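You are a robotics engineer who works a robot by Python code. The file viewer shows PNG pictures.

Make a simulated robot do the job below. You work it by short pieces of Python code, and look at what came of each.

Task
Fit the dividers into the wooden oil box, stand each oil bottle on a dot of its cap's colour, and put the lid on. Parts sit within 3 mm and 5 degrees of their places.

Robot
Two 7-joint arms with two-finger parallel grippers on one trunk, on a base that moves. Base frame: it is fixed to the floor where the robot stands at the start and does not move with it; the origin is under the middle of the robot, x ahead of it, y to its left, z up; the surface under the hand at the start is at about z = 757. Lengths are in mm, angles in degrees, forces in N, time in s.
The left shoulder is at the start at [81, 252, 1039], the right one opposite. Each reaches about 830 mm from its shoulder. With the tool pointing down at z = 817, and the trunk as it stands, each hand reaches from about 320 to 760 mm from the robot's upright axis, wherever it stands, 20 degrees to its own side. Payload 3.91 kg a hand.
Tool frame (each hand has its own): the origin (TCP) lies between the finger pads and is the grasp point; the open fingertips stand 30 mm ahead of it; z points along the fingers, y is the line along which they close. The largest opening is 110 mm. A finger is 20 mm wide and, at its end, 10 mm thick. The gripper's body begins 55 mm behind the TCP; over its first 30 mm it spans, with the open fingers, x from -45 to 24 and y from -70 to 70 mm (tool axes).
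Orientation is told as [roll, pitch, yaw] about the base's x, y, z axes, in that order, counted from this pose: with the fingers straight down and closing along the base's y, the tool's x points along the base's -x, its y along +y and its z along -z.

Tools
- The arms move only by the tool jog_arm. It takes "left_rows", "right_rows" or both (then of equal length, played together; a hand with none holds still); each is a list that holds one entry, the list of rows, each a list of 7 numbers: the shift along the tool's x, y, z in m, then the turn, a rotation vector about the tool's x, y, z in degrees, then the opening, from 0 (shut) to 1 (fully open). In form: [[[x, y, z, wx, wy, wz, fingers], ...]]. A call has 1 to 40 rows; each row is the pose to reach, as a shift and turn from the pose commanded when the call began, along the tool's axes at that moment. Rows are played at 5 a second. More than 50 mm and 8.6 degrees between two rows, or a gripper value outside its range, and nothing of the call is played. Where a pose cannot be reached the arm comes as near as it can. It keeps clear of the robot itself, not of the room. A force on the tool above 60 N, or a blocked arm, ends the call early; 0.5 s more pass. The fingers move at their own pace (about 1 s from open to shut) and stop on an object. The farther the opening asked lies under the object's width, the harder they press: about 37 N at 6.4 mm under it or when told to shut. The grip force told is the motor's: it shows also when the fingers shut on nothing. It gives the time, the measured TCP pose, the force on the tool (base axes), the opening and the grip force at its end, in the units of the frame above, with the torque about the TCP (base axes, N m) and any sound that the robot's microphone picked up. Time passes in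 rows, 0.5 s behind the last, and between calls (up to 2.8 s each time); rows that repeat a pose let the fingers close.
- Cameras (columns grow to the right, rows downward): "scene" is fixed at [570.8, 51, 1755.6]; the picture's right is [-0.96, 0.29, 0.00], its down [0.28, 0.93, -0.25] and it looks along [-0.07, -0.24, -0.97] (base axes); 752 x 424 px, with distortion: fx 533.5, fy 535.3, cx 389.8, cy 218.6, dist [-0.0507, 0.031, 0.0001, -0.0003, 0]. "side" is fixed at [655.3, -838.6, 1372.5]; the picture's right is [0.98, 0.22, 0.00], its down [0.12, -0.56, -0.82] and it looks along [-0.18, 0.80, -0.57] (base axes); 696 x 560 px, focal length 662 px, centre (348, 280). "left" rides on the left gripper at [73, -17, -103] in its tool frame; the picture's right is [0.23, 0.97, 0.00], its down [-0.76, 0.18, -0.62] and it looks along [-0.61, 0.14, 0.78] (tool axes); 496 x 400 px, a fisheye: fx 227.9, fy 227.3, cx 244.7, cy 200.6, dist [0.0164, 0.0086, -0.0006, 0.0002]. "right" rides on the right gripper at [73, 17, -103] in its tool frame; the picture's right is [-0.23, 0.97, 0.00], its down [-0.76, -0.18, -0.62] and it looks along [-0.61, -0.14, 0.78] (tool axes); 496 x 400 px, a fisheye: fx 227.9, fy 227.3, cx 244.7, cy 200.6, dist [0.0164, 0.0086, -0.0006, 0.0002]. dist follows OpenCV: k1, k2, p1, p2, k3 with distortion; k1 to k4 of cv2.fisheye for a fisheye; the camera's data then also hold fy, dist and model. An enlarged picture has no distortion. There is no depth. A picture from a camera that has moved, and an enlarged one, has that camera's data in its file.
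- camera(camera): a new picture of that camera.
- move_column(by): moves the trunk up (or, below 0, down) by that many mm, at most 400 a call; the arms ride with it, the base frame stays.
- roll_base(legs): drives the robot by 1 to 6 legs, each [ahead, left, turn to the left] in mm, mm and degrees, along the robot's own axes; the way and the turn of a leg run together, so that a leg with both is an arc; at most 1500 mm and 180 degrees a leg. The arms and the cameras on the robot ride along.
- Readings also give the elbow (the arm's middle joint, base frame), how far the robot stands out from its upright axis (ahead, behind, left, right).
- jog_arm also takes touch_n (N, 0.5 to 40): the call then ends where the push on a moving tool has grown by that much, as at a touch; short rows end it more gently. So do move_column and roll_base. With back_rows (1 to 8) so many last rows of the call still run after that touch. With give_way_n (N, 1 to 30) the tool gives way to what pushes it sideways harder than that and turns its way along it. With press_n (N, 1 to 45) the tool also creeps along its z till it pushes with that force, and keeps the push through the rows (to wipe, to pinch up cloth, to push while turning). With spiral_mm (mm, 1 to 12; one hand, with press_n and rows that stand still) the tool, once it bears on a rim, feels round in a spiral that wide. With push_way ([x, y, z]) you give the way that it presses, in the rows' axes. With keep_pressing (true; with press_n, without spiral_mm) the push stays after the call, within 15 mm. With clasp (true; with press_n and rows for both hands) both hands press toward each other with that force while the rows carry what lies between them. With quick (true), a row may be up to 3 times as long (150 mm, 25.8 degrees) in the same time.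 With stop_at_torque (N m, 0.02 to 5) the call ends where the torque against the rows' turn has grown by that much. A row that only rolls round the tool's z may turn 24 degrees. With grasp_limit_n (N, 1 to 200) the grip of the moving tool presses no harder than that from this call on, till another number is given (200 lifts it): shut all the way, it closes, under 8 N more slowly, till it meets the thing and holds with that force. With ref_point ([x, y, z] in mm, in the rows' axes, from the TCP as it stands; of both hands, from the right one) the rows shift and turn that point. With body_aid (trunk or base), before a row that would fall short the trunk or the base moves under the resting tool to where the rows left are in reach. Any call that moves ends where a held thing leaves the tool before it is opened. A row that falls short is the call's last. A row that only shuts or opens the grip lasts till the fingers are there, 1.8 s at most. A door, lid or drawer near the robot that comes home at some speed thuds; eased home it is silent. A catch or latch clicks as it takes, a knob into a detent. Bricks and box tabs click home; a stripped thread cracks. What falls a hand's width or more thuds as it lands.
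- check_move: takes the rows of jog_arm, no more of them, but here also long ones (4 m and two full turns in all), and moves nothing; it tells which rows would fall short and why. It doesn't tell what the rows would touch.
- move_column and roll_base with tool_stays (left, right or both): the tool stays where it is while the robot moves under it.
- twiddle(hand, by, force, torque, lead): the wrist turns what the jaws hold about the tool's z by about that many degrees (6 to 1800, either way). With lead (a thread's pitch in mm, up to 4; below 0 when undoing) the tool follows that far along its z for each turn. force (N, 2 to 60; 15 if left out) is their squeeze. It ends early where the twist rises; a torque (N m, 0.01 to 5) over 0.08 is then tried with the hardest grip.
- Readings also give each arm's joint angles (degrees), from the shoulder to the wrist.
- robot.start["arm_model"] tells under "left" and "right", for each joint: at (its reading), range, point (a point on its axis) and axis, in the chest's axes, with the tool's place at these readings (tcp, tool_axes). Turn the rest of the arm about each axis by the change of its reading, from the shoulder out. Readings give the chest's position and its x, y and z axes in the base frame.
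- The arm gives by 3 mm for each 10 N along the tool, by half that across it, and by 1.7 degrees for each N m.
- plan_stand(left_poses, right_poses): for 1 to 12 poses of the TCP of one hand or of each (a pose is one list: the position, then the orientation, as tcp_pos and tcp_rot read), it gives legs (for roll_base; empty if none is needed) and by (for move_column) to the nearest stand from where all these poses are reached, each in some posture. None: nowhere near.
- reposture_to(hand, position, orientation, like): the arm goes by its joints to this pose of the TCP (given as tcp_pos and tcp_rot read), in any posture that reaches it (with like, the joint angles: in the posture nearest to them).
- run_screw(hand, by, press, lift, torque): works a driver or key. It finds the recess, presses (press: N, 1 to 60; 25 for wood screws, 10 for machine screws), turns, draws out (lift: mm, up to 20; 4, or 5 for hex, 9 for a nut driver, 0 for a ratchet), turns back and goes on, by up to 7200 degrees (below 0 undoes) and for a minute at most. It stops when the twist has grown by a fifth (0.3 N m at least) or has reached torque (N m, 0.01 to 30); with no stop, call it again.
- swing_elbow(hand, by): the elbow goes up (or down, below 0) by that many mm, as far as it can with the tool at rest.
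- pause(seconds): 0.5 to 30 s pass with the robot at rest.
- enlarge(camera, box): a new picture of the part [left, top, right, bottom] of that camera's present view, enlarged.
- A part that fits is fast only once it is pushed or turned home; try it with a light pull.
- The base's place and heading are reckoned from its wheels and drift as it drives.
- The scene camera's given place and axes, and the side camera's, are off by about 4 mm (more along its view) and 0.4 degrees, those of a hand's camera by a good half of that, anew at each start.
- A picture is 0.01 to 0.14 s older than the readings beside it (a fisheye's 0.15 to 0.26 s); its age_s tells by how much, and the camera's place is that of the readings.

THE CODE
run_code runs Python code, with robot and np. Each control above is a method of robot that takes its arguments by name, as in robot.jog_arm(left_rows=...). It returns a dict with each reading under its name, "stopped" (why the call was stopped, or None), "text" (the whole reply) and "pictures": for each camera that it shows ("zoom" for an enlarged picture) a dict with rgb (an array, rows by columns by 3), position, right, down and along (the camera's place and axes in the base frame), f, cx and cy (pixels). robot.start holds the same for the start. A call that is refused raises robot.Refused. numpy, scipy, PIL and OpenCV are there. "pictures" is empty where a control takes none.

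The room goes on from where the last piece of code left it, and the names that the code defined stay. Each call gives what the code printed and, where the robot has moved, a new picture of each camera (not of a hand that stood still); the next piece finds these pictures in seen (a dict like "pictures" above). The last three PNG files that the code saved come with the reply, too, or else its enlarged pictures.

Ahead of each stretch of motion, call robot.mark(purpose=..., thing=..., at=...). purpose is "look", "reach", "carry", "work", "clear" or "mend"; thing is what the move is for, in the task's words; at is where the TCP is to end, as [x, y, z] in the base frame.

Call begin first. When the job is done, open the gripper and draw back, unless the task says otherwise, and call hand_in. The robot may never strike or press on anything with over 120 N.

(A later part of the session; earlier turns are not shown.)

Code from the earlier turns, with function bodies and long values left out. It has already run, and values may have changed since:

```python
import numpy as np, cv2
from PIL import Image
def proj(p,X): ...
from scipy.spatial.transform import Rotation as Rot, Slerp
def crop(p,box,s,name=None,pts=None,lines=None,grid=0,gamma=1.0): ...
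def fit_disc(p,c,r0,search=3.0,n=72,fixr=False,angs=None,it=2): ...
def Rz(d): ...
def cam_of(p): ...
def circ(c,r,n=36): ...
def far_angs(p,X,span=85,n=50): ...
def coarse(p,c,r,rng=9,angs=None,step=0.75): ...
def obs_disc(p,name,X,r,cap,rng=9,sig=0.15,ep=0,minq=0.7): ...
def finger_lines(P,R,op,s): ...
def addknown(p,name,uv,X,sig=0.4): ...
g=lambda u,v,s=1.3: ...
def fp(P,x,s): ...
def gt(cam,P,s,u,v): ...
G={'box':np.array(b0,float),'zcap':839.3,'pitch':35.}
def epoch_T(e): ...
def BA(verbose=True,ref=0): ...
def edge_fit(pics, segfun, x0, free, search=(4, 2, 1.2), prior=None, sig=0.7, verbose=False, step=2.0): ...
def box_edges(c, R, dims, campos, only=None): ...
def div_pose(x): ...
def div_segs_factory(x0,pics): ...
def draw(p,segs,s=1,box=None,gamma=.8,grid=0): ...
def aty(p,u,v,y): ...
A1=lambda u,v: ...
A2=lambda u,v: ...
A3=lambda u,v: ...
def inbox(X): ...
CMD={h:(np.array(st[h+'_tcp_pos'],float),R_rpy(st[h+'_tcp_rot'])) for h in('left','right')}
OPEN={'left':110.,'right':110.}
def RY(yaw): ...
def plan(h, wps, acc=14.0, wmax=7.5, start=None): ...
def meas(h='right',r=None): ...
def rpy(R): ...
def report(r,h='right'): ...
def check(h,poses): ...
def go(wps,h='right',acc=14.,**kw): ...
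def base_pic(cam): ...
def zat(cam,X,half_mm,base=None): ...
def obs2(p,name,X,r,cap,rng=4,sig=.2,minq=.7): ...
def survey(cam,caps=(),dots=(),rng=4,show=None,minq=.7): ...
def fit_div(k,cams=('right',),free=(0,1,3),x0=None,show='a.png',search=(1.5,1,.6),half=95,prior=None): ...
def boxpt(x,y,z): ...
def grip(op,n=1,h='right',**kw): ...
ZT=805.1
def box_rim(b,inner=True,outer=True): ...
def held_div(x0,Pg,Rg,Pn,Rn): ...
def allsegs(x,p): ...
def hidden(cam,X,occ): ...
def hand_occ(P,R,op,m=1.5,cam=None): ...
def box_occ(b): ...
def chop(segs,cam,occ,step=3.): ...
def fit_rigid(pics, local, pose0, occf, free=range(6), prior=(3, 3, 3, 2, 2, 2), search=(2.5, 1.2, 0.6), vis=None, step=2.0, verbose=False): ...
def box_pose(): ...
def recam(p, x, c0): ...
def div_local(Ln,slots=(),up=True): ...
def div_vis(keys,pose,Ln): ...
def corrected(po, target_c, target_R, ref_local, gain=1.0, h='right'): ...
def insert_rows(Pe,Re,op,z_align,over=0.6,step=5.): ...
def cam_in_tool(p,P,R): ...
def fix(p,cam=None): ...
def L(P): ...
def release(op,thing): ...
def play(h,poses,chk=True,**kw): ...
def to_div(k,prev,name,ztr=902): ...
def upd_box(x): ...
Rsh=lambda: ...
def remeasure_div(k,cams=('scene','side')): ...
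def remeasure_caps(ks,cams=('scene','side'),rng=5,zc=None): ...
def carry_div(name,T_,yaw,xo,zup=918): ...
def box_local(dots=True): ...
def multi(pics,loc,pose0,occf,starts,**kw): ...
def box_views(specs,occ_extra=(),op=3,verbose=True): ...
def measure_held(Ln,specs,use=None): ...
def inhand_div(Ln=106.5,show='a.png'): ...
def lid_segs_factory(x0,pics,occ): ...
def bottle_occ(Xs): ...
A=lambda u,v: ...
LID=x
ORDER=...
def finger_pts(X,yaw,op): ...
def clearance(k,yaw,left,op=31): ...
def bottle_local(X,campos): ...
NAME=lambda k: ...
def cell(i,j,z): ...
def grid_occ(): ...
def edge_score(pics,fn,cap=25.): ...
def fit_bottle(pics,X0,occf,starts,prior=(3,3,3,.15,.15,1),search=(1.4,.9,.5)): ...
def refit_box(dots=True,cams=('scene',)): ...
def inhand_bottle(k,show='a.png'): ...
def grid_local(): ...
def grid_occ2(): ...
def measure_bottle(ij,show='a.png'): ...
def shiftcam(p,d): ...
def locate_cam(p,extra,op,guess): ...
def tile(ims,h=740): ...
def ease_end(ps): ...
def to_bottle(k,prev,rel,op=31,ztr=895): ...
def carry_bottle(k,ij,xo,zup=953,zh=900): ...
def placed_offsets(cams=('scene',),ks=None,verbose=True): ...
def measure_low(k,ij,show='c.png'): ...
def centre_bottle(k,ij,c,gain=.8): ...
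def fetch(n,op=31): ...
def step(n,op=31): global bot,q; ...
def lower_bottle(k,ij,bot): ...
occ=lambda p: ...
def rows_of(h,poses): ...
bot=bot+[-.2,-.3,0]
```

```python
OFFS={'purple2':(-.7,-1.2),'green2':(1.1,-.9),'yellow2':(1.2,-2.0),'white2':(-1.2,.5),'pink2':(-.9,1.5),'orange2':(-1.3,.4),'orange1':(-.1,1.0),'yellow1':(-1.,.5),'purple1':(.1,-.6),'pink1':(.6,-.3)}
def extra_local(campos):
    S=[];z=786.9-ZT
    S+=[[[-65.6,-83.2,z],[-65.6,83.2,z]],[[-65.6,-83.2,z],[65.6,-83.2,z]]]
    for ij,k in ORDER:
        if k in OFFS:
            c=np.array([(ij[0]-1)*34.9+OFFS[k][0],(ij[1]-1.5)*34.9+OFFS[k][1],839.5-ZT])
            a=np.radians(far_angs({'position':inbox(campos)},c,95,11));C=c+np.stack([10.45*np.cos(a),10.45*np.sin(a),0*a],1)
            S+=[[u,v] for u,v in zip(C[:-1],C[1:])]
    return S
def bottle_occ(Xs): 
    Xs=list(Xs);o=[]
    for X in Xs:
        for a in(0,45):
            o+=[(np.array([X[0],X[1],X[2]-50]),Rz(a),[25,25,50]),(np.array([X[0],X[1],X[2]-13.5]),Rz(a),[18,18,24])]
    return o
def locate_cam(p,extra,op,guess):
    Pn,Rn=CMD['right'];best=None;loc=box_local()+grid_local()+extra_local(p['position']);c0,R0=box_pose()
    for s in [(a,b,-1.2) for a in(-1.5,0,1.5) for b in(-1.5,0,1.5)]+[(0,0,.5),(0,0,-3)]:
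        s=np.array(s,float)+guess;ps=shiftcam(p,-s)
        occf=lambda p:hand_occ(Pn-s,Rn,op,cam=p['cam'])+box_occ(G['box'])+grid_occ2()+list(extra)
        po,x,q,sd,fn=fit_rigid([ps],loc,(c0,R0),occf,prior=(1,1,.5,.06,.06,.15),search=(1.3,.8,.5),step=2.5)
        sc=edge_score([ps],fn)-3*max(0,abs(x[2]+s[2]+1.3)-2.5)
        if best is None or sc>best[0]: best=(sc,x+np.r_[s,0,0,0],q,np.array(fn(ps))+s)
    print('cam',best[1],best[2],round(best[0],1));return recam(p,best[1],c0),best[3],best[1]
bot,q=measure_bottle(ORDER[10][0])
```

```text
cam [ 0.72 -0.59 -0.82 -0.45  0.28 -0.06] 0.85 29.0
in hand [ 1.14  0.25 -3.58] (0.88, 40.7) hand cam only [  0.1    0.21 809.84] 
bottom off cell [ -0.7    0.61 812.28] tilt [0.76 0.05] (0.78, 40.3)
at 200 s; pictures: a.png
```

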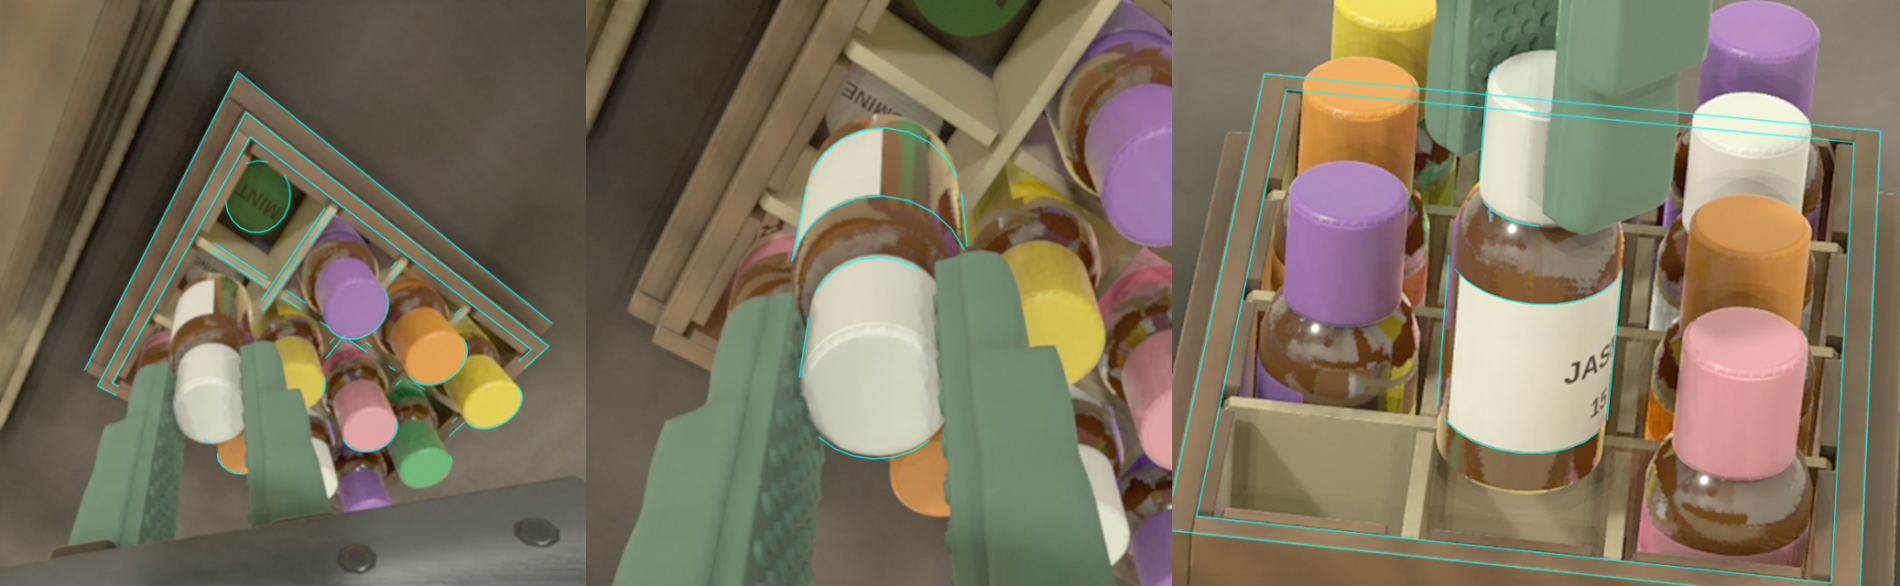

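```python
bot=bot+[.1,-.4,0];BIAS=np.array([.2,-.9,0])
step(10)
```

```text
t 202.6 stop: None | pos [607.5 -31.8 852.5] rot [0.2, 0.0, 46.6] | meas-cmd [ 0.15 -0.32  0.28] [ 0.14  0.15 -0.11] 
   F [-0.1, -1.0, 0.7] M [0.02, -0.01, -0.02] open 19.5 grip 37.2 q [122.3, 16.8, -92.4, 91.5, 89.8, -87.5, 27.9] base [88.8, -3.3, -0.1] chest [154.0, 0.3, 1068.4]
   aimed z 853.2 got 852.2 h [-0.62  0.19]
cam [-1.15 -1.63  0.51  1.33 -1.35  0.09] 0.9 27.1
LOW: cap off cell [  0.57   1.67 838.44] (0.87, 34.7) vs cmd [0.1  1.15]
t 203.1 stop: None | pos [607.7 -30.5 851.9] rot [0.2, 0.0, 46.6] | meas-cmd [ 0.35  0.98 -0.32] [ 0.14  0.15 -0.11] 
   F [0.5, -1.3, 0.4] M [-0.02, 0.02, 0.02] open 28.5 grip 0.0 q [122.2, 16.8, -92.4, 91.5, 89.7, -87.4, 27.9] base [88.8, -3.3, -0.1] chest [154.0, 0.3, 1068.4]
t 206.0 stop: None | pos [ 486.8 -216.   852.3] rot [0.1, -0.1, 21.6] | meas-cmd [-0.9   0.16 -0.3 ] [ 0.13 -0.06  0.  ] 
   F [0.0, 0.7, 0.2] M [0.01, -0.01, 0.01] open 31.4 grip 0.0 q [123.8, 55.1, -94.1, 131.7, 88.3, -87.1, 55.0] base [88.8, -3.3, -0.1] chest [155.2, 0.0, 1066.8]
cap offset [ 1.75  1.31 -0.79] (0.99, 44.6) [0.17 0.04 0.25]
box shift [0.03 0.02 0.03] 0.93
{('yellow1', 'scene'): [-1.0, 0.5], ('purple1', 'scene'): [0.0, -0.6], ('pink1', 'scene'): [0.6, -0.3], ('white1', 'scene'): [0.5, 0.4]}
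t 206.9 stop: None | pos [ 488.3 -214.9  852. ] rot [0.1, -0.1, 21.6] | meas-cmd [-1.15 -0.05 -0.6 ] [ 0.13 -0.06  0.  ] 
   F [-0.3, 0.0, -0.4] M [0.03, -0.02, 0.02] open 19.5 grip 37.0 q [123.7, 54.7, -94.0, 131.2, 88.4, -87.1, 54.8] base [88.8, -3.3, -0.1] chest [155.1, -0.1, 1066.8]
t 210.3 stop: None | pos [572.5 -33.  900.5] rot [0.0, 0.2, 46.5] | meas-cmd [0.39 0.05 0.5 ] [-0.15  0.14 -0.24] 
   F [0.6, -0.3, -0.9] M [-0.02, 0.01, 0.05] open 19.3 grip 37.1 q [127.5, 18.8, -90.8, 99.5, 95.0, -90.2, 34.1] base [88.8, -3.3, -0.1] chest [153.7, -0.7, 1070.9]
cam [-1.23 -0.56 -1.3  -0.01  1.1   0.21] 0.92 23.8
in hand [ 0.62 -0.03 -2.55] (0.98, 44.5) hand cam only [  0.14   0.63 811.13] 
bottom off cell [  1.39   0.21 813.07] tilt [ 0.09 -1.7 ] (0.81, 41.3)
at 210 s; pictures: scene, right, side, c.png, b.png, a.png
```

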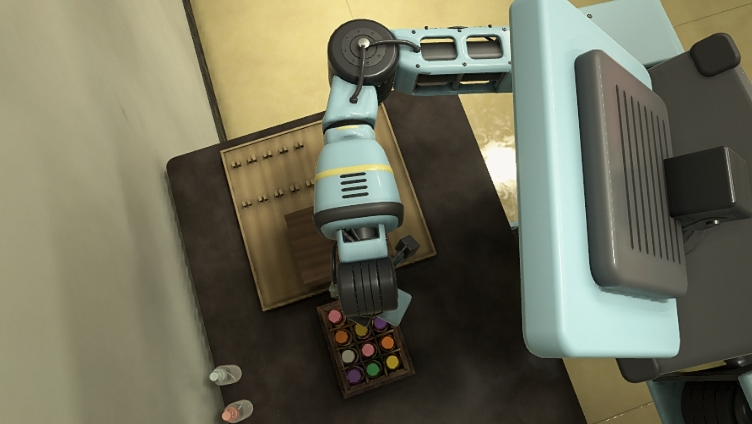

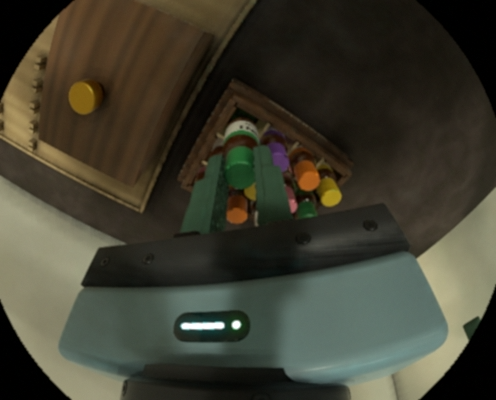

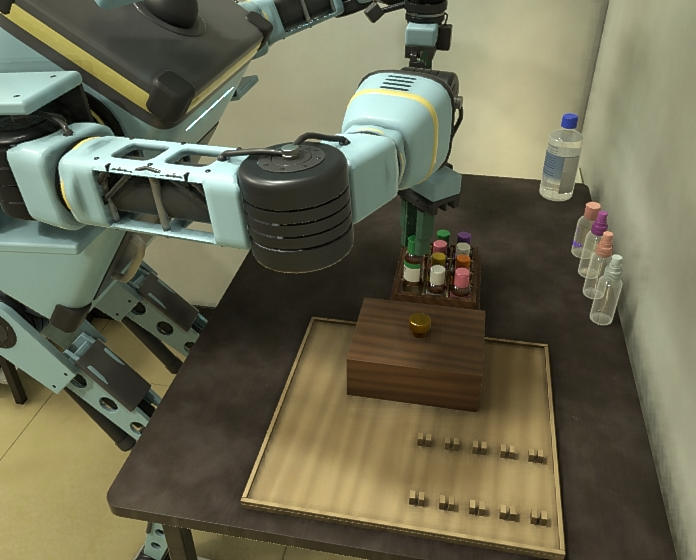

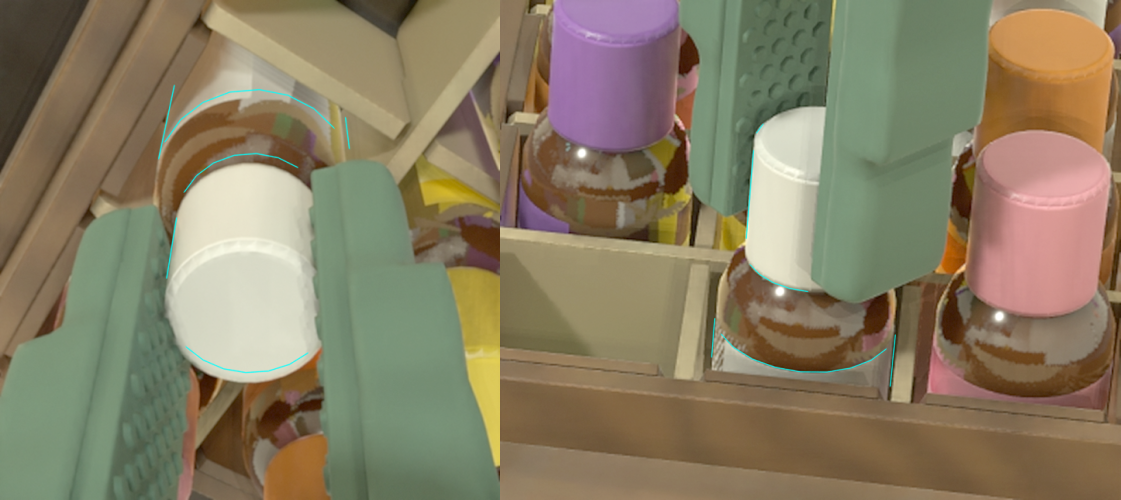

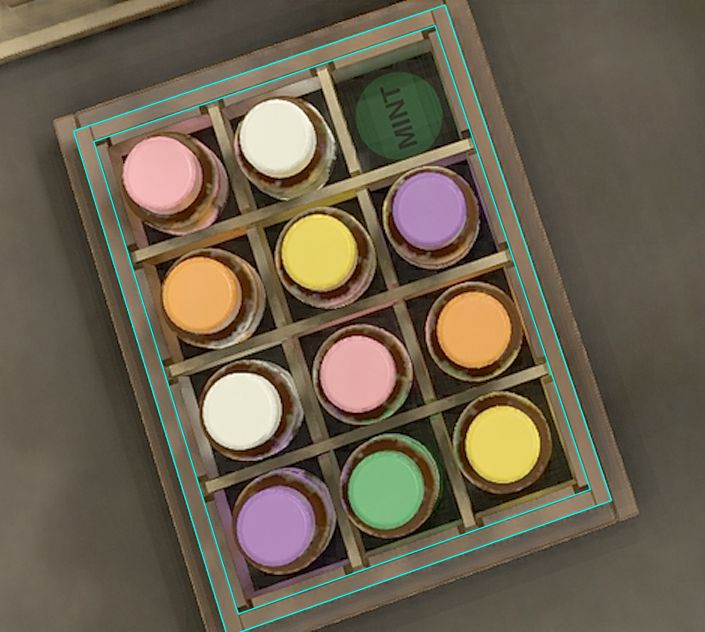

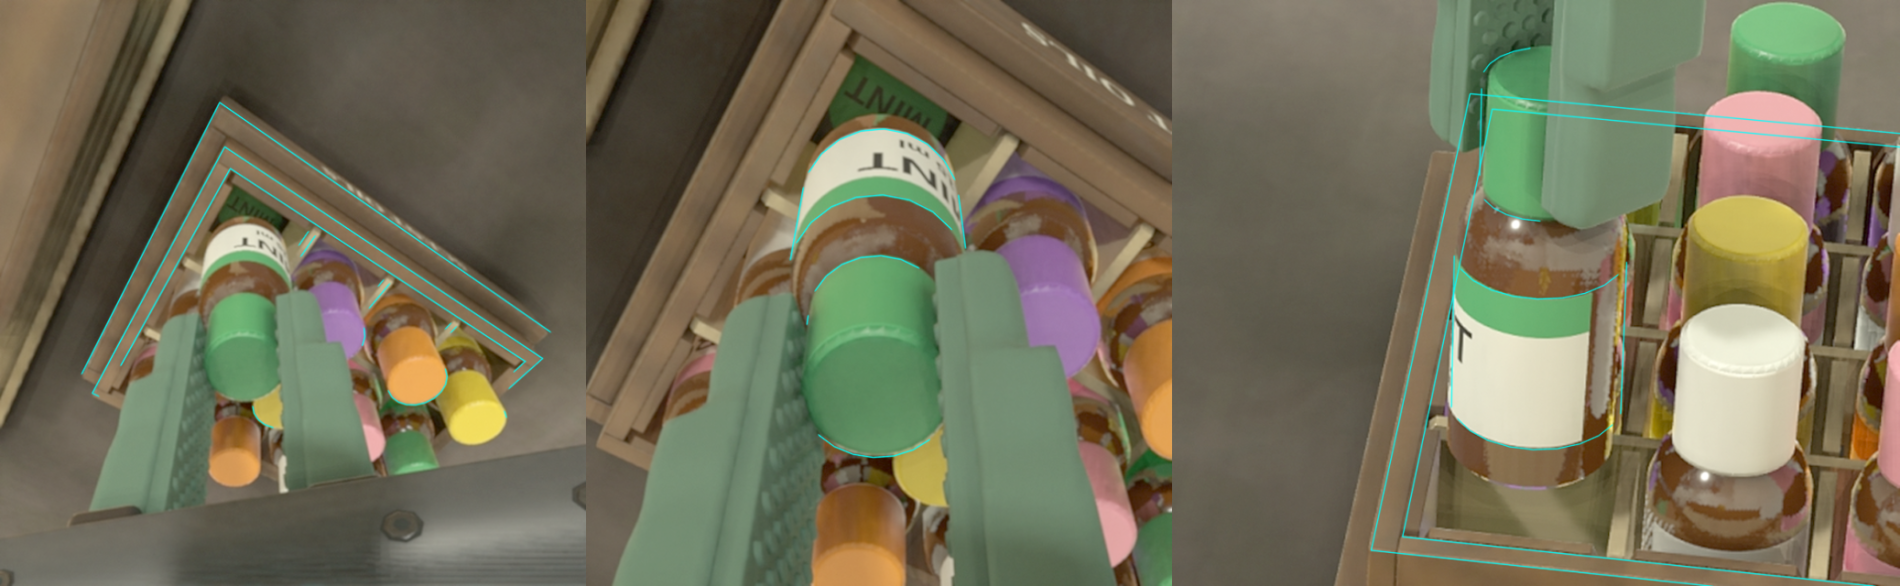

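```python
OFFS['white1']=(.5,.4)
bot=bot+[-.7,0,0]
ij,k=ORDER[11]
ok=lower_bottle(k,ij,bot)
c,ql=measure_low(k,ij)
zd_lid=fix(zat('side',[598,-168,810],125));zk=fix(zat('side',[598,-168,842],30))
Ls=[proj(zk,circ([597.8,-168.1,z],r)) for z,r in((850,13.5),(839,13.5),(827.2,8.5))]
_=crop(zk,[100,50,600,520],1.5,'a.png',lines=Ls,grid=40)
```

```text
t 213.2 stop: None | pos [571.5 -32.2 852.2] rot [0.0, 0.1, 46.5] | meas-cmd [-0.57  0.34  0.77] [-0.07  0.07 -0.24] 
   F [-0.4, -1.1, 2.2] M [0.03, 0.02, 0.03] open 19.3 grip 36.8 q [122.8, 18.6, -93.4, 99.7, 89.9, -86.8, 34.5] base [88.8, -3.3, -0.1] chest [153.6, -0.8, 1070.9]
   aimed z 852.4 got 851.4 h [0.68 0.25]
cam [-1.56 -1.67 -1.34  0.81  2.3   0.21] 0.89 21.5
LOW: cap off cell [  0.04   2.15 838.54] (0.87, 35.4) vs cmd [0.01 1.64]
at 213 s; pictures: scene, right, side, c.png, a.png
```

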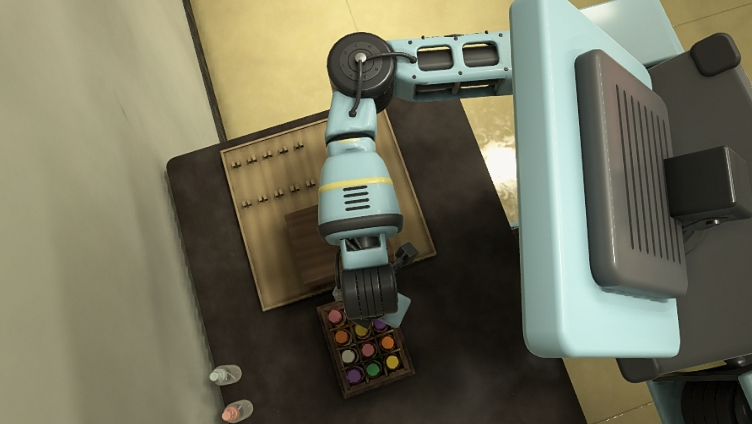

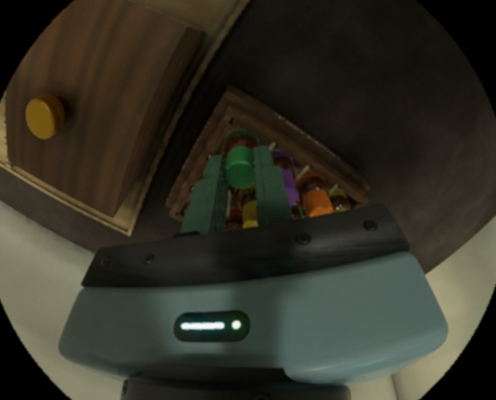

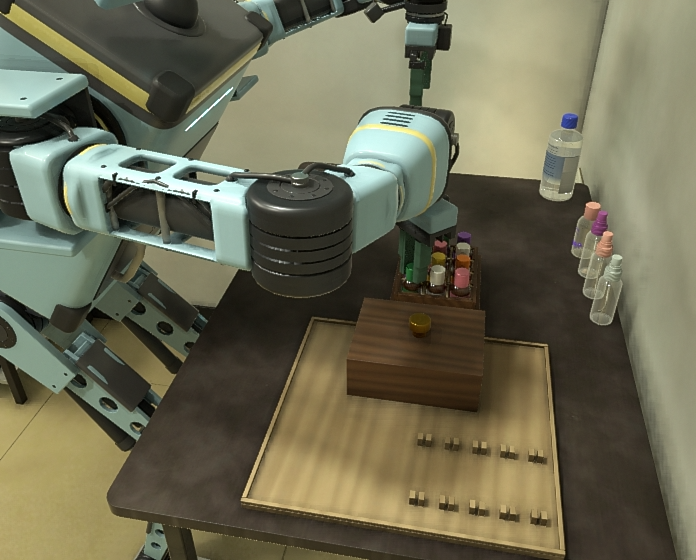

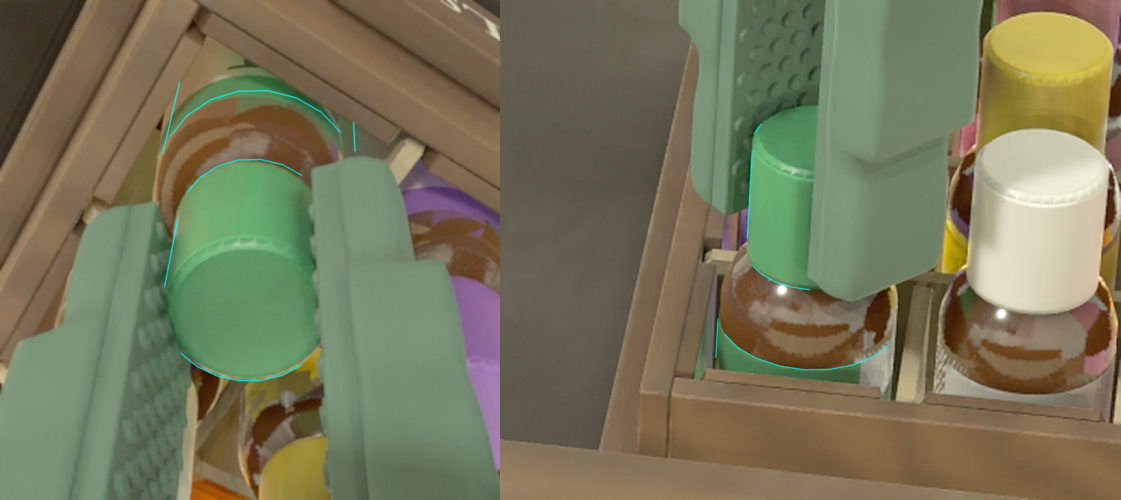

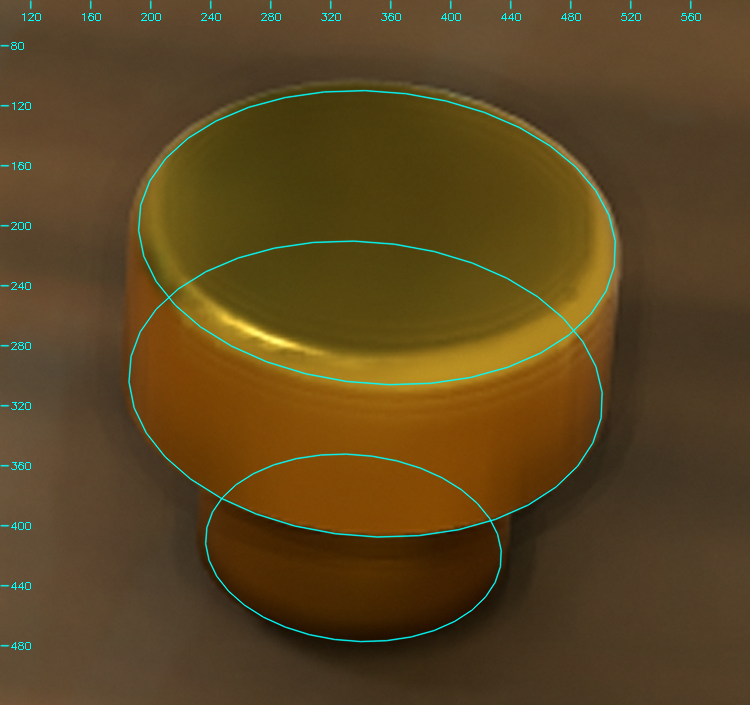

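```python
P,R=CMD['right'];K=np.array([LID[0]+.5,LID[1]-.3,862.]);o=OPEN['right'];OPEN['right']=28
ps=ease_end(plan('right',[dict(p=[P[0],P[1],900],r=20,v=30),dict(p=[K[0],K[1],900],yaw=90+LID[3],r=18,op=42),dict(p=K,v=16)],acc=10));OPEN['right']=o
t=check('right',ps);assert t.startswith('every'),t
release(28,NAME(k));robot.mark(purpose='reach',thing='lid',at=L(K));r=play('right',ps,chk=False)
x,qb,pics=refit_box();upd_box(x);print(G['box'])
offs=placed_offsets();print({k[0]:round(float(np.linalg.norm(v)),1) for k,v in offs.items()})
Image.fromarray(crop(pics[0],[150,0,620,424],2.2,gamma=.7,lines=[proj(pics[0],circ(cell(*ij,839.4),10.4)) for ij,_ in ORDER])).save('b.png')
zk=fix(zat('right',[K[0],K[1],845],35));X=np.array([K[0],K[1],849.]);an=far_angs(zk,X,100)
o=fit_disc(zk,coarse(zk,X,13.9,3,an,step=.5),13.9,1.2,angs=an,it=3,fixr=True);print('knob',o[0]-X,o[2])
_=crop(zk,[0,0,496,496],1.5,'a.png',lines=[proj(zk,circ(o[0],13.9)),proj(zk,circ(o[0]-[0,0,11],13.9))],gamma=.7)
```

```text
t 213.8 stop: None | pos [571.3 -31.8 850.6] rot [0.0, 0.1, 46.5] | meas-cmd [-0.77  0.74 -0.83] [-0.07  0.07 -0.24] 
   F [0.5, 0.0, 0.2] M [0.04, -0.02, -0.01] open 28.4 grip 0.1 q [122.8, 18.6, -93.5, 99.7, 89.9, -86.8, 34.5] base [88.8, -3.3, -0.1] chest [153.7, -0.7, 1070.9]
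t 217.0 stop: None | pos [ 597.4 -166.6  862.5] rot [0.2, -0.2, 91.1] | meas-cmd [-0.88  1.77  0.5 ] [ 0.2   0.2  -0.13] 
   F [-0.4, -0.2, 0.2] M [-0.02, -0.01, 0.0] open 42.4 grip 0.0 q [121.0, 38.6, -90.5, 105.0, 89.0, -89.0, -24.7] base [88.8, -3.3, -0.1] chest [152.5, -0.1, 1074.6]
box shift [0.02 0.04 0.01] 0.93
[605.43  20.37 765.77   1.75]
{('purple2', 'scene'): [-0.8, -1.4], ('green2', 'scene'): [0.9, -1.0], ('yellow2', 'scene'): [1.0, -2.0], ('white2', 'scene'): [-1.3, 0.4], ('pink2', 'scene'): [-1.0, 1.4], ('orange2', 'scene'): [-1.4, 0.4], ('orange1', 'scene'): [-0.1, 1.0], ('yellow1', 'scene'): [-1.1, 0.4], ('purple1', 'scene'): [0.0, -0.6], ('pink1', 'scene'): [0.5, -0.4], ('white1', 'scene'): [0.4, 0.3], ('green1', 'scene'): [0.1, 0.3]}
{'purple2': 1.6, 'green2': 1.4, 'yellow2': 2.2, 'white2': 1.4, 'pink2': 1.7, 'orange2': 1.4, 'orange1': 1.0, 'yellow1': 1.1, 'purple1': 0.6, 'pink1': 0.6, 'white1': 0.5, 'green1': 0.3}
knob [-0.85 -3.88  0.  ] 0.62
at 217 s; pictures: scene, right, side, b.png, a.png
```

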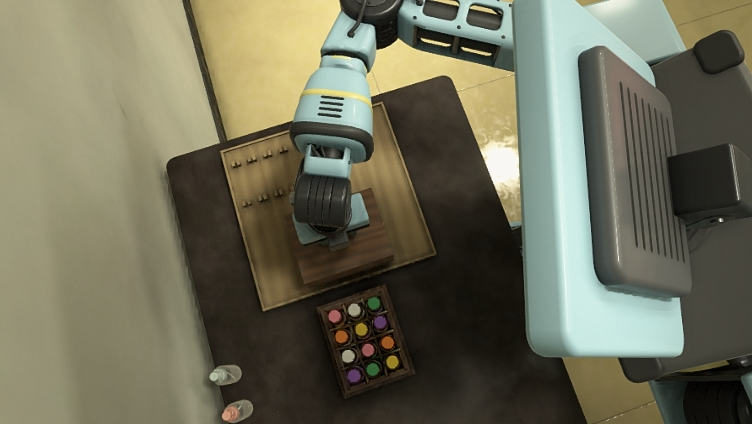

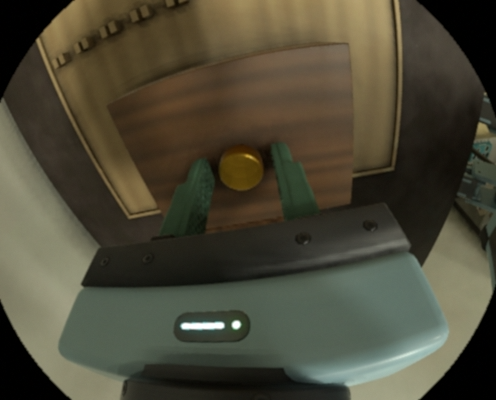

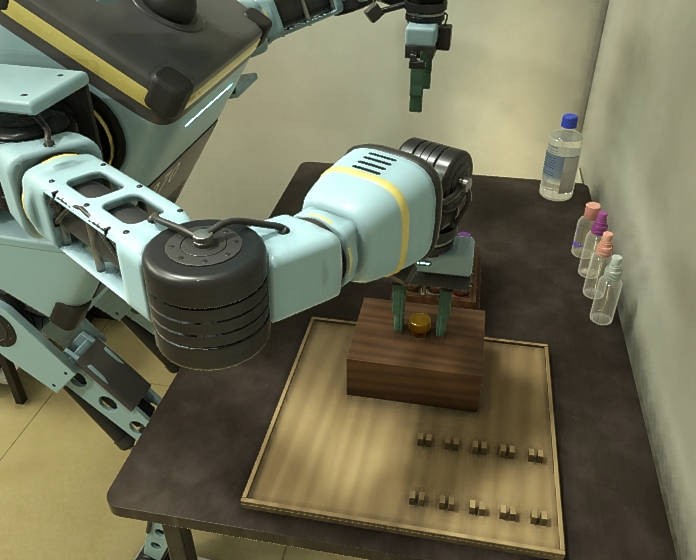

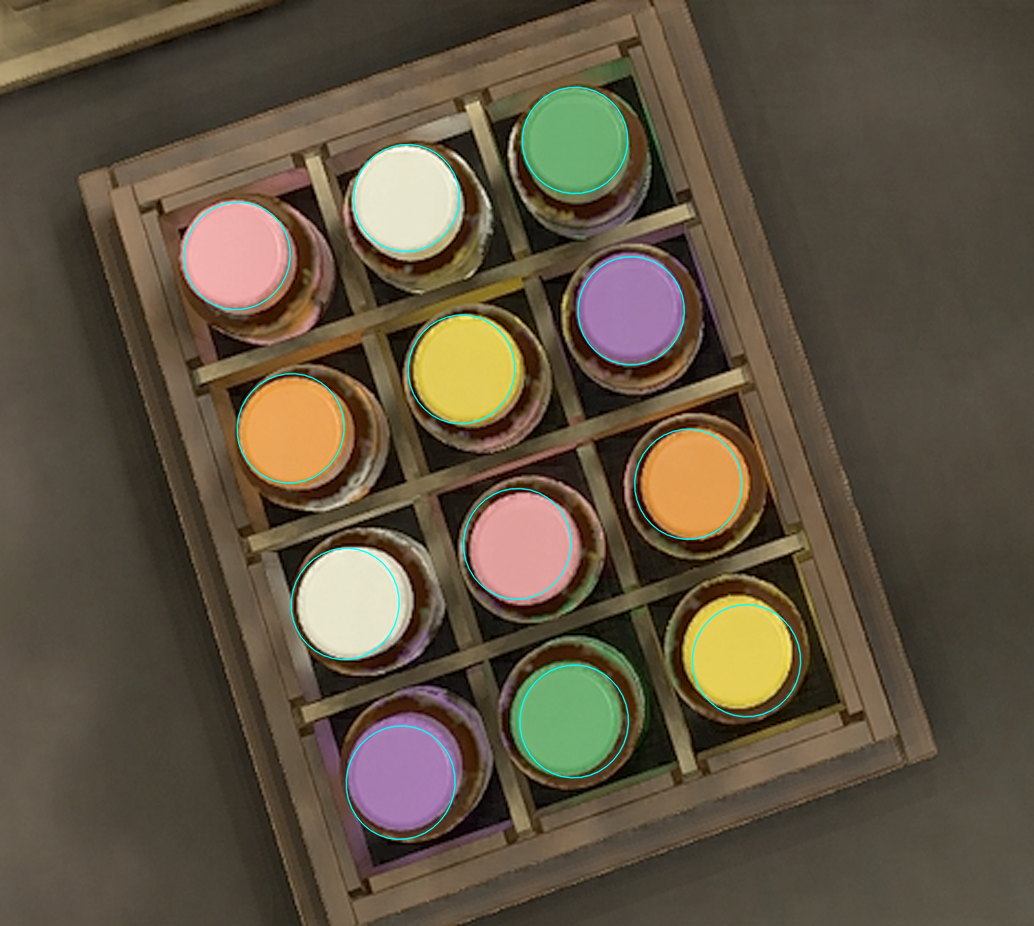

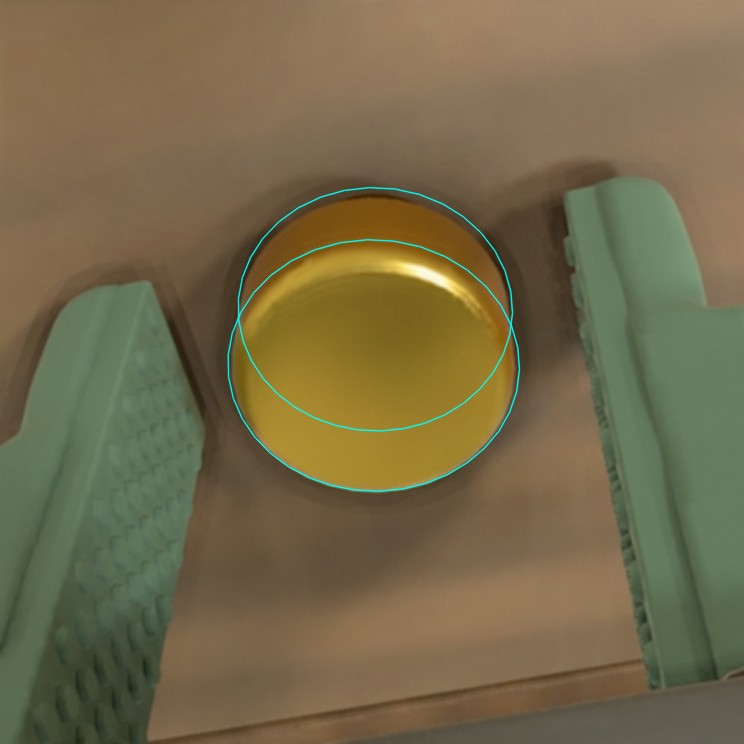

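```python
LW,LL,LH=130.8,166.1,62.6
def lid_local():  # long axis = local y; origin at the top's centre
    e=box_edges(np.array([0,0,-LH/2]),np.eye(3),[LW,LL,LH],[0,0,0]);return list(e.keys()),[v[:2] for v in e.values()]
def lid_vis(keys,pose):
    return lambda p:[box_edges(pose[0]-pose[1][:,2]*LH/2,pose[1],[LW,LL,LH],p['position'])[k][2] for k in keys]
def multi2(pics,loc,pose0,occf,starts,**kw):
    best=None
    for s in starts:
        s=np.array(s,float);o=list(fit_rigid(pics,loc,(pose0[0]+s,pose0[1]),occf,**kw));o[1]=o[1]+np.r_[s,0,0,0];sc=edge_score(pics,o[4])
        if best is None or sc>best[0]: best=(sc,o)
    return best[1]
Pn,Rn=CMD['right'];lk,ll=lid_local();pose_l=(np.array([LID[0],LID[1],LID[2]]),Rz(LID[3]+90))
p=base_pic('right');p=fix(zat('right',[K[0],K[1]-30,827],75,p))
po,x,q,sd,fn=multi2([p],ll,pose_l,lambda p:hand_occ(Pn,Rn,42,cam='right'),[(a,b,c) for a in(-1,1) for b in(-3,-1.5,0) for c in(-4,-2)],vis=lid_vis(lk,pose_l),prior=(3,3,3,.1,.1,.5),search=(1.5,1,.5))
print(x,q,sd,'lid - hand',po[0]-Pn)
Image.fromarray(draw(p,list(fn(p)),2,gamma=.7)).save('a.png')
```

```text
[ 0.35 -1.97 -5.25 -0.08 -0.06  0.2 ] 0.96 [0.14 0.02 0.08 0.03 0.17 0.02] lid - hand [ -0.15  -1.67 -40.01]
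at 217 s; pictures: a.png
```

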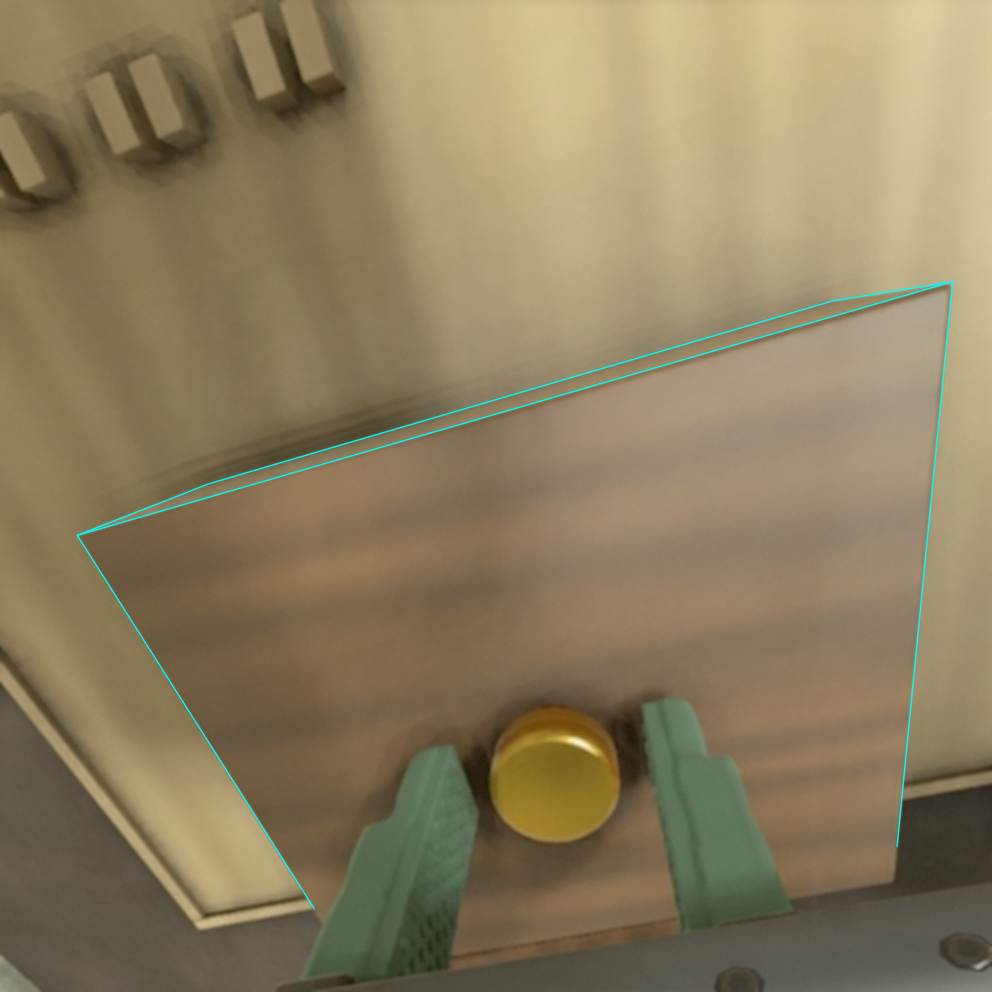

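```python
P,R=CMD['right'];P=P+[-.1,-1.2,-1]
robot.mark(purpose='reach',thing='lid',at=L(P))
r=play('right',[(P,R,36.),(P,R,0.),(P,R,0.)],chk=False)
assert 24<r['right_opening']<30
T_=boxpt(0,0,912)
robot.mark(purpose='carry',thing='lid',at=L(T_))
ps=ease_end(plan('right',[dict(p=P+[0,0,12],v=8,r=.1),dict(p=[P[0],P[1],966],r=22,v=26),dict(p=[T_[0],T_[1],966],yaw=G['box'][3],r=18,v=26),dict(p=T_,v=12)],acc=6,wmax=7));print(len(ps))
r=play('right',ps)
```

```text
t 217.8 stop: None | pos [ 597.5 -168.4  861.1] rot [0.2, -0.3, 91.1] | meas-cmd [-0.68  1.17  0.1 ] [ 0.3   0.21 -0.13] 
   F [-1.6, 0.9, 0.8] M [0.04, 0.0, 0.04] open 27.2 grip 37.4 q [120.8, 38.9, -90.5, 105.1, 88.8, -88.9, -25.0] base [88.8, -3.3, -0.1] chest [152.3, -0.0, 1074.6]
29
t 223.8 stop: None | pos [606.1  19.8 912.4] rot [-0.2, -0.1, 1.6] | meas-cmd [ 0.67 -0.57  0.4 ] [-0.2  -0.11 -0.15] 
   F [-0.4, -0.9, -2.5] M [0.01, -0.04, 0.05] open 27.2 grip 37.4 q [125.6, 8.1, -88.0, 84.0, 93.0, -93.0, 74.4] base [88.8, -3.3, -0.1] chest [152.7, -0.1, 1074.6]
at 224 s; pictures: scene, right, side
```

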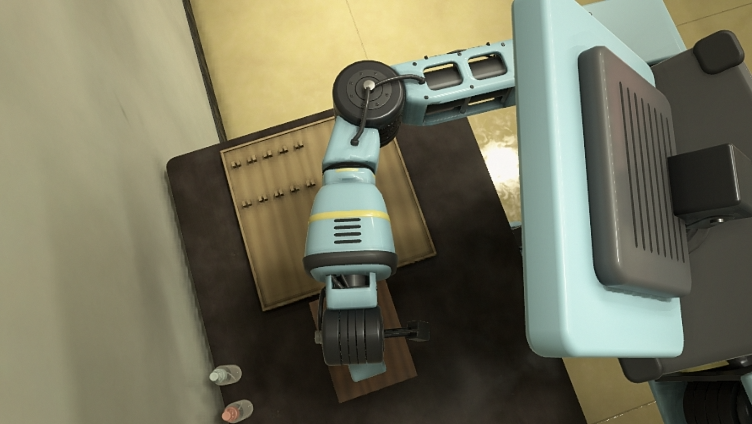

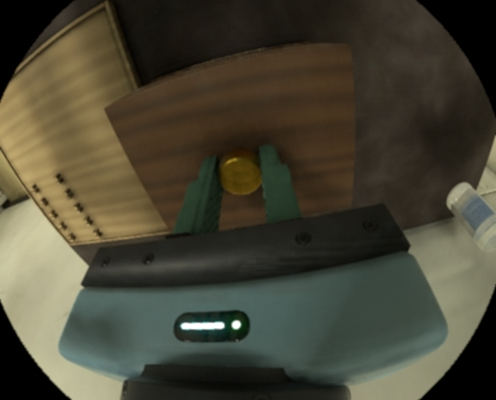

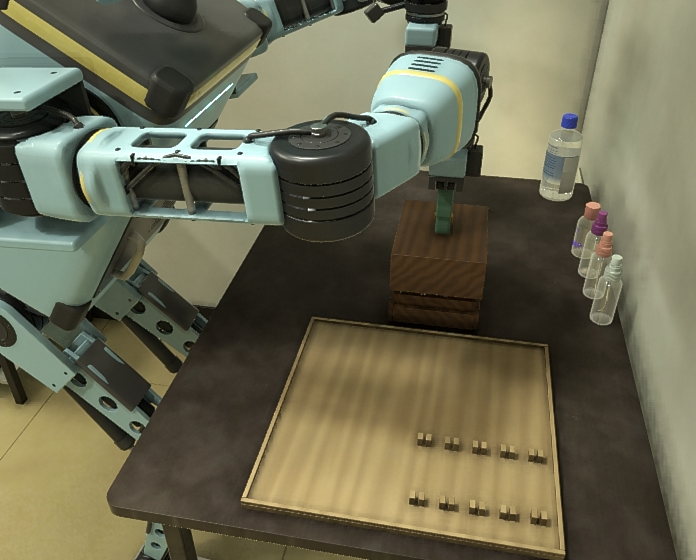

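```python
def measure_lid(ztop=None):
    Pn,Rn=CMD['right'];zt=ztop or Pn[2]-861+827.2;pose=(boxpt(0,0,zt),Rz(G['box'][3]))
    pd=fix(zat('side',boxpt(0,-20,(zt+757)/2),115));psn=fix(zat('scene',boxpt(0,5,zt),190))
    wr=[(Pn+[0,0,190],np.eye(3),[100,100,110]),(Pn+[-15,-130,200],Rz(-10),[120,220,120]),(Pn+Rn@[80,0,-110],Rn,[90,50,40])]
    po,x,q,sd,fn=multi2([pd,psn],ll,pose,lambda p:hand_occ(Pn,Rn,OPEN['right'] or 28,cam=p['cam'])+wr,[(a,b,c) for a in(-1,1) for b in(-1,1) for c in(-1.5,1)],vis=lid_vis(lk,pose),prior=(3,3,3,1,1,1),search=(1.8,1,.5))
    print('lid',x,q,sd);bc=po[0]-po[1][:,2]*LH;print('top',inbox(po[0]),'bottom centre',inbox(bc),'rot',np.degrees(Rot.from_matrix(Rz(-G['box'][3])@po[1]).as_rotvec()))
    led=[[boxpt(-65.6,-83.2,z),boxpt(65.6,-83.2,z)] for z in(786.9,)]+[[boxpt(s*65.6,-83.2,786.9),boxpt(s*65.6,-83.2,760)] for s in(-1,1)]+[[boxpt(s*58.65,-76.1,787),boxpt(s*58.65,-76.1,805)] for s in(-1,1)]
    Image.fromarray(draw(pd,list(fn(pd))+led,1.8,gamma=.6)).save('a.png');Image.fromarray(draw(psn,list(fn(psn)),2,gamma=.6,box=[130,0,630,424])).save('b.png')
    return po
po=measure_lid()
lf=zat('left',boxpt(0,0,820),120);Image.fromarray(crop(lf,[0,0,496,496],1.8,gamma=.55)).save('c.png')
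```

```text
lid [ 0.4  -0.6   1.41  0.58  0.09 -0.02] 0.96 [0.02 0.03 0.08 0.06 0.05 0.02]
top [  0.38  -0.61 879.61] bottom centre [  0.31   0.02 817.02] rot [ 0.58  0.07 -0.02]
at 224 s; pictures: a.png, b.png, c.png
```

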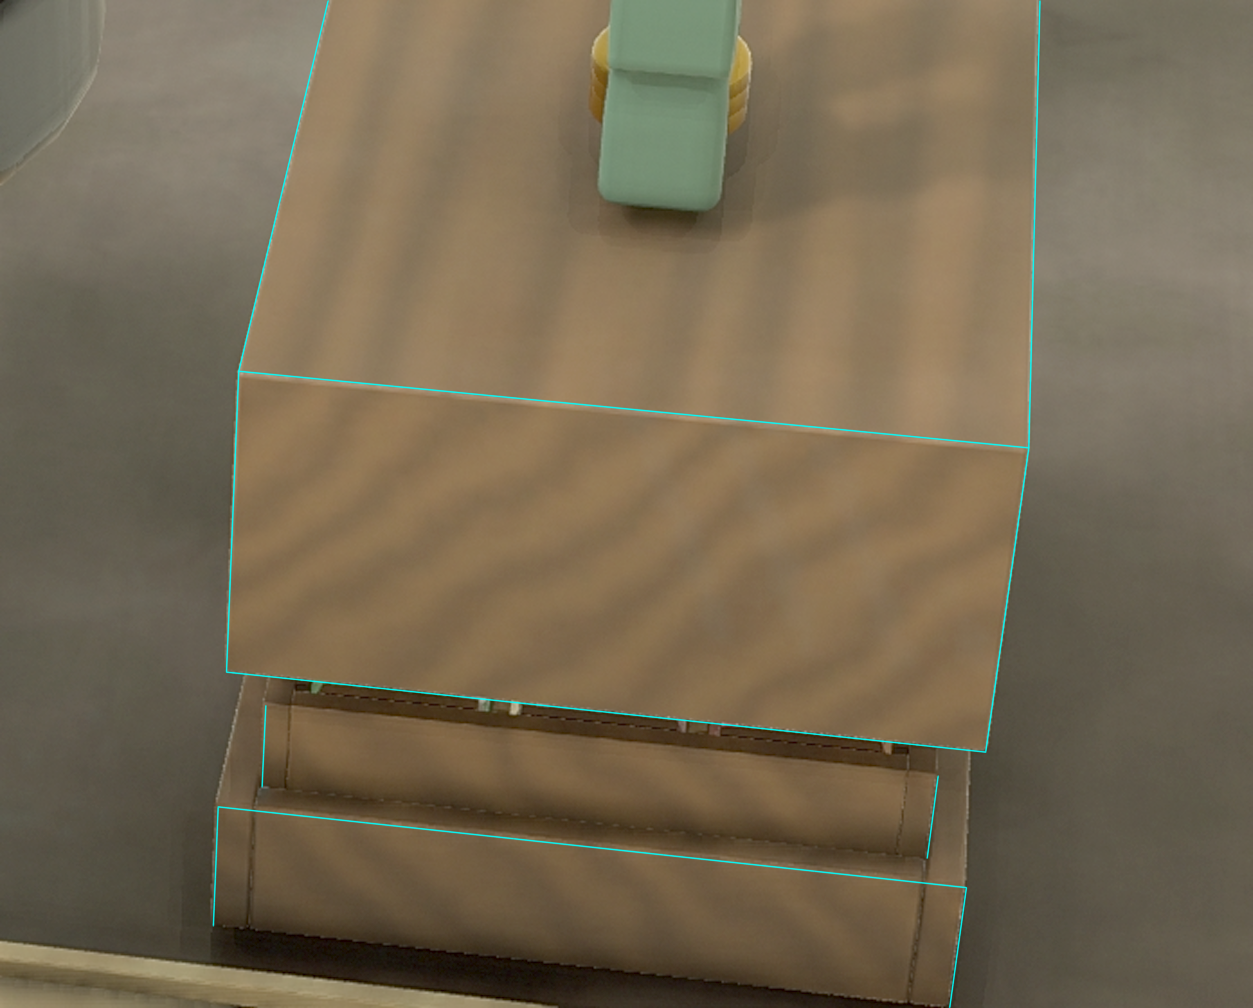

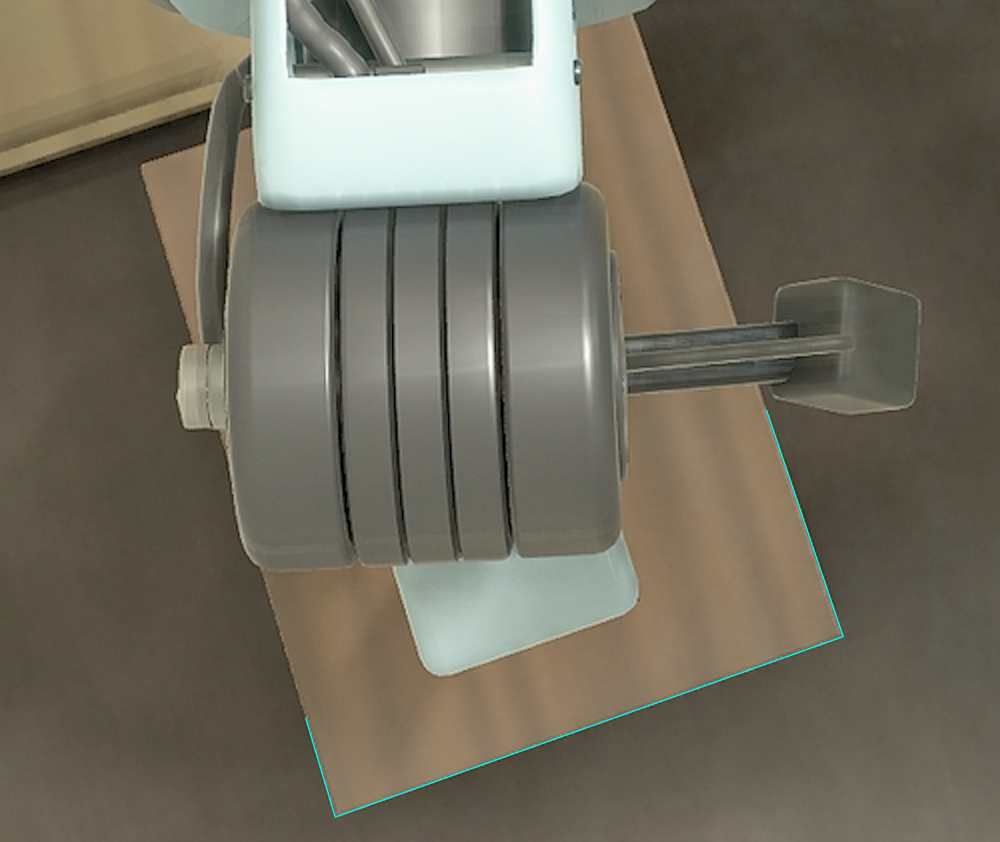

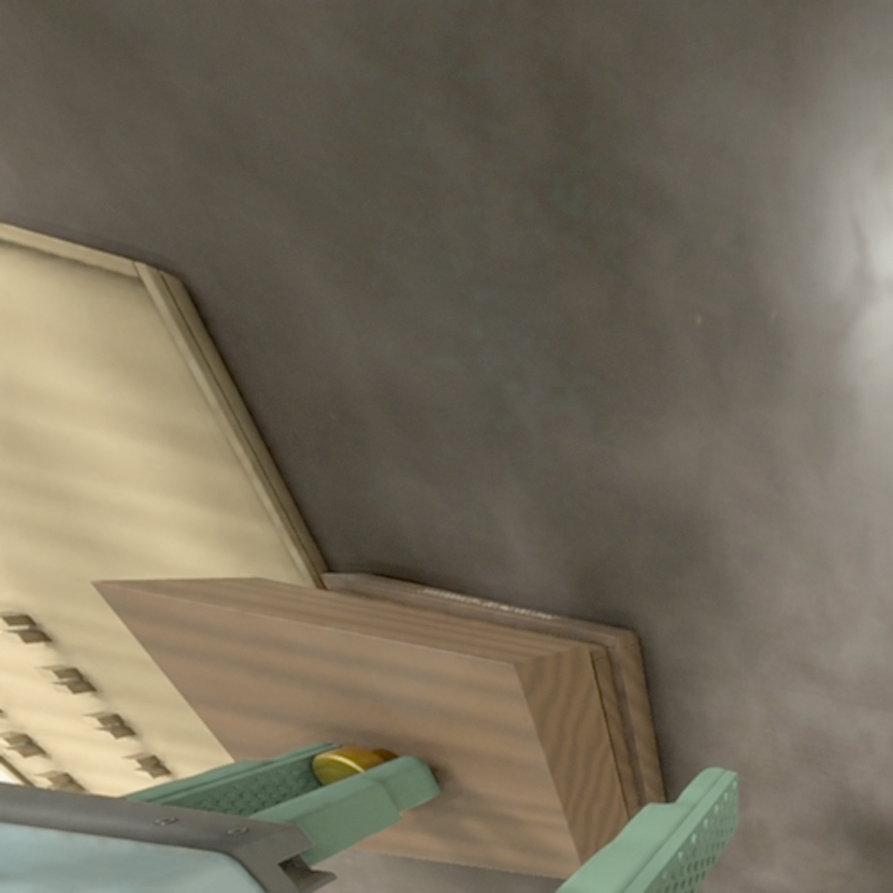

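```python
P,R=CMD['right'];R2=Rot.from_rotvec(np.radians([-.2,0,0])).as_matrix()@R;xy=P[:2]+[-.25,.45]
zs=[910,907,904,901.5,899,896,892,888,885,883,881,879.5]
robot.mark(purpose='carry',thing='lid onto the oil box',at=L([*xy,882]))
r=play('right',[(np.array([*xy,z]),R2,0.) for z in zs],touch_n=9)
po=measure_lid(ztop=CMD['right'][0][2]-861+828.6)
```

```text
t 227.0 stop: stopped in row 12 (right hand): the force on the tool changed by as much as was asked; the commanded pose now lies on the row's line, as far along as the tool got | pos [605.3  20.7 883.5] rot [-0.2, -0.1, 1.6] | meas-cmd [ 0.12 -0.12  4.  ] [ 0.   -0.11 -0.15] 
   F [0.1, 0.3, -1.5] M [0.01, -0.01, -0.01] open 27.2 grip 37.1 q [126.7, 8.1, -94.6, 84.6, 94.8, -86.6, 74.6] base [88.8, -3.3, -0.1] chest [152.8, -0.3, 1075.4]
   CMD now [605.18  20.82 883.5 ]
lid [-0.78 -0.13  0.52  0.86 -0.   -0.03] 0.93 [0.02 0.03 0.07 0.06 0.05 0.02]
top [ -0.79  -0.11 851.62] bottom centre [ -0.76   0.83 789.03] rot [ 0.86 -0.03 -0.03]
at 227 s; pictures: scene, right, side, a.png, b.png
```

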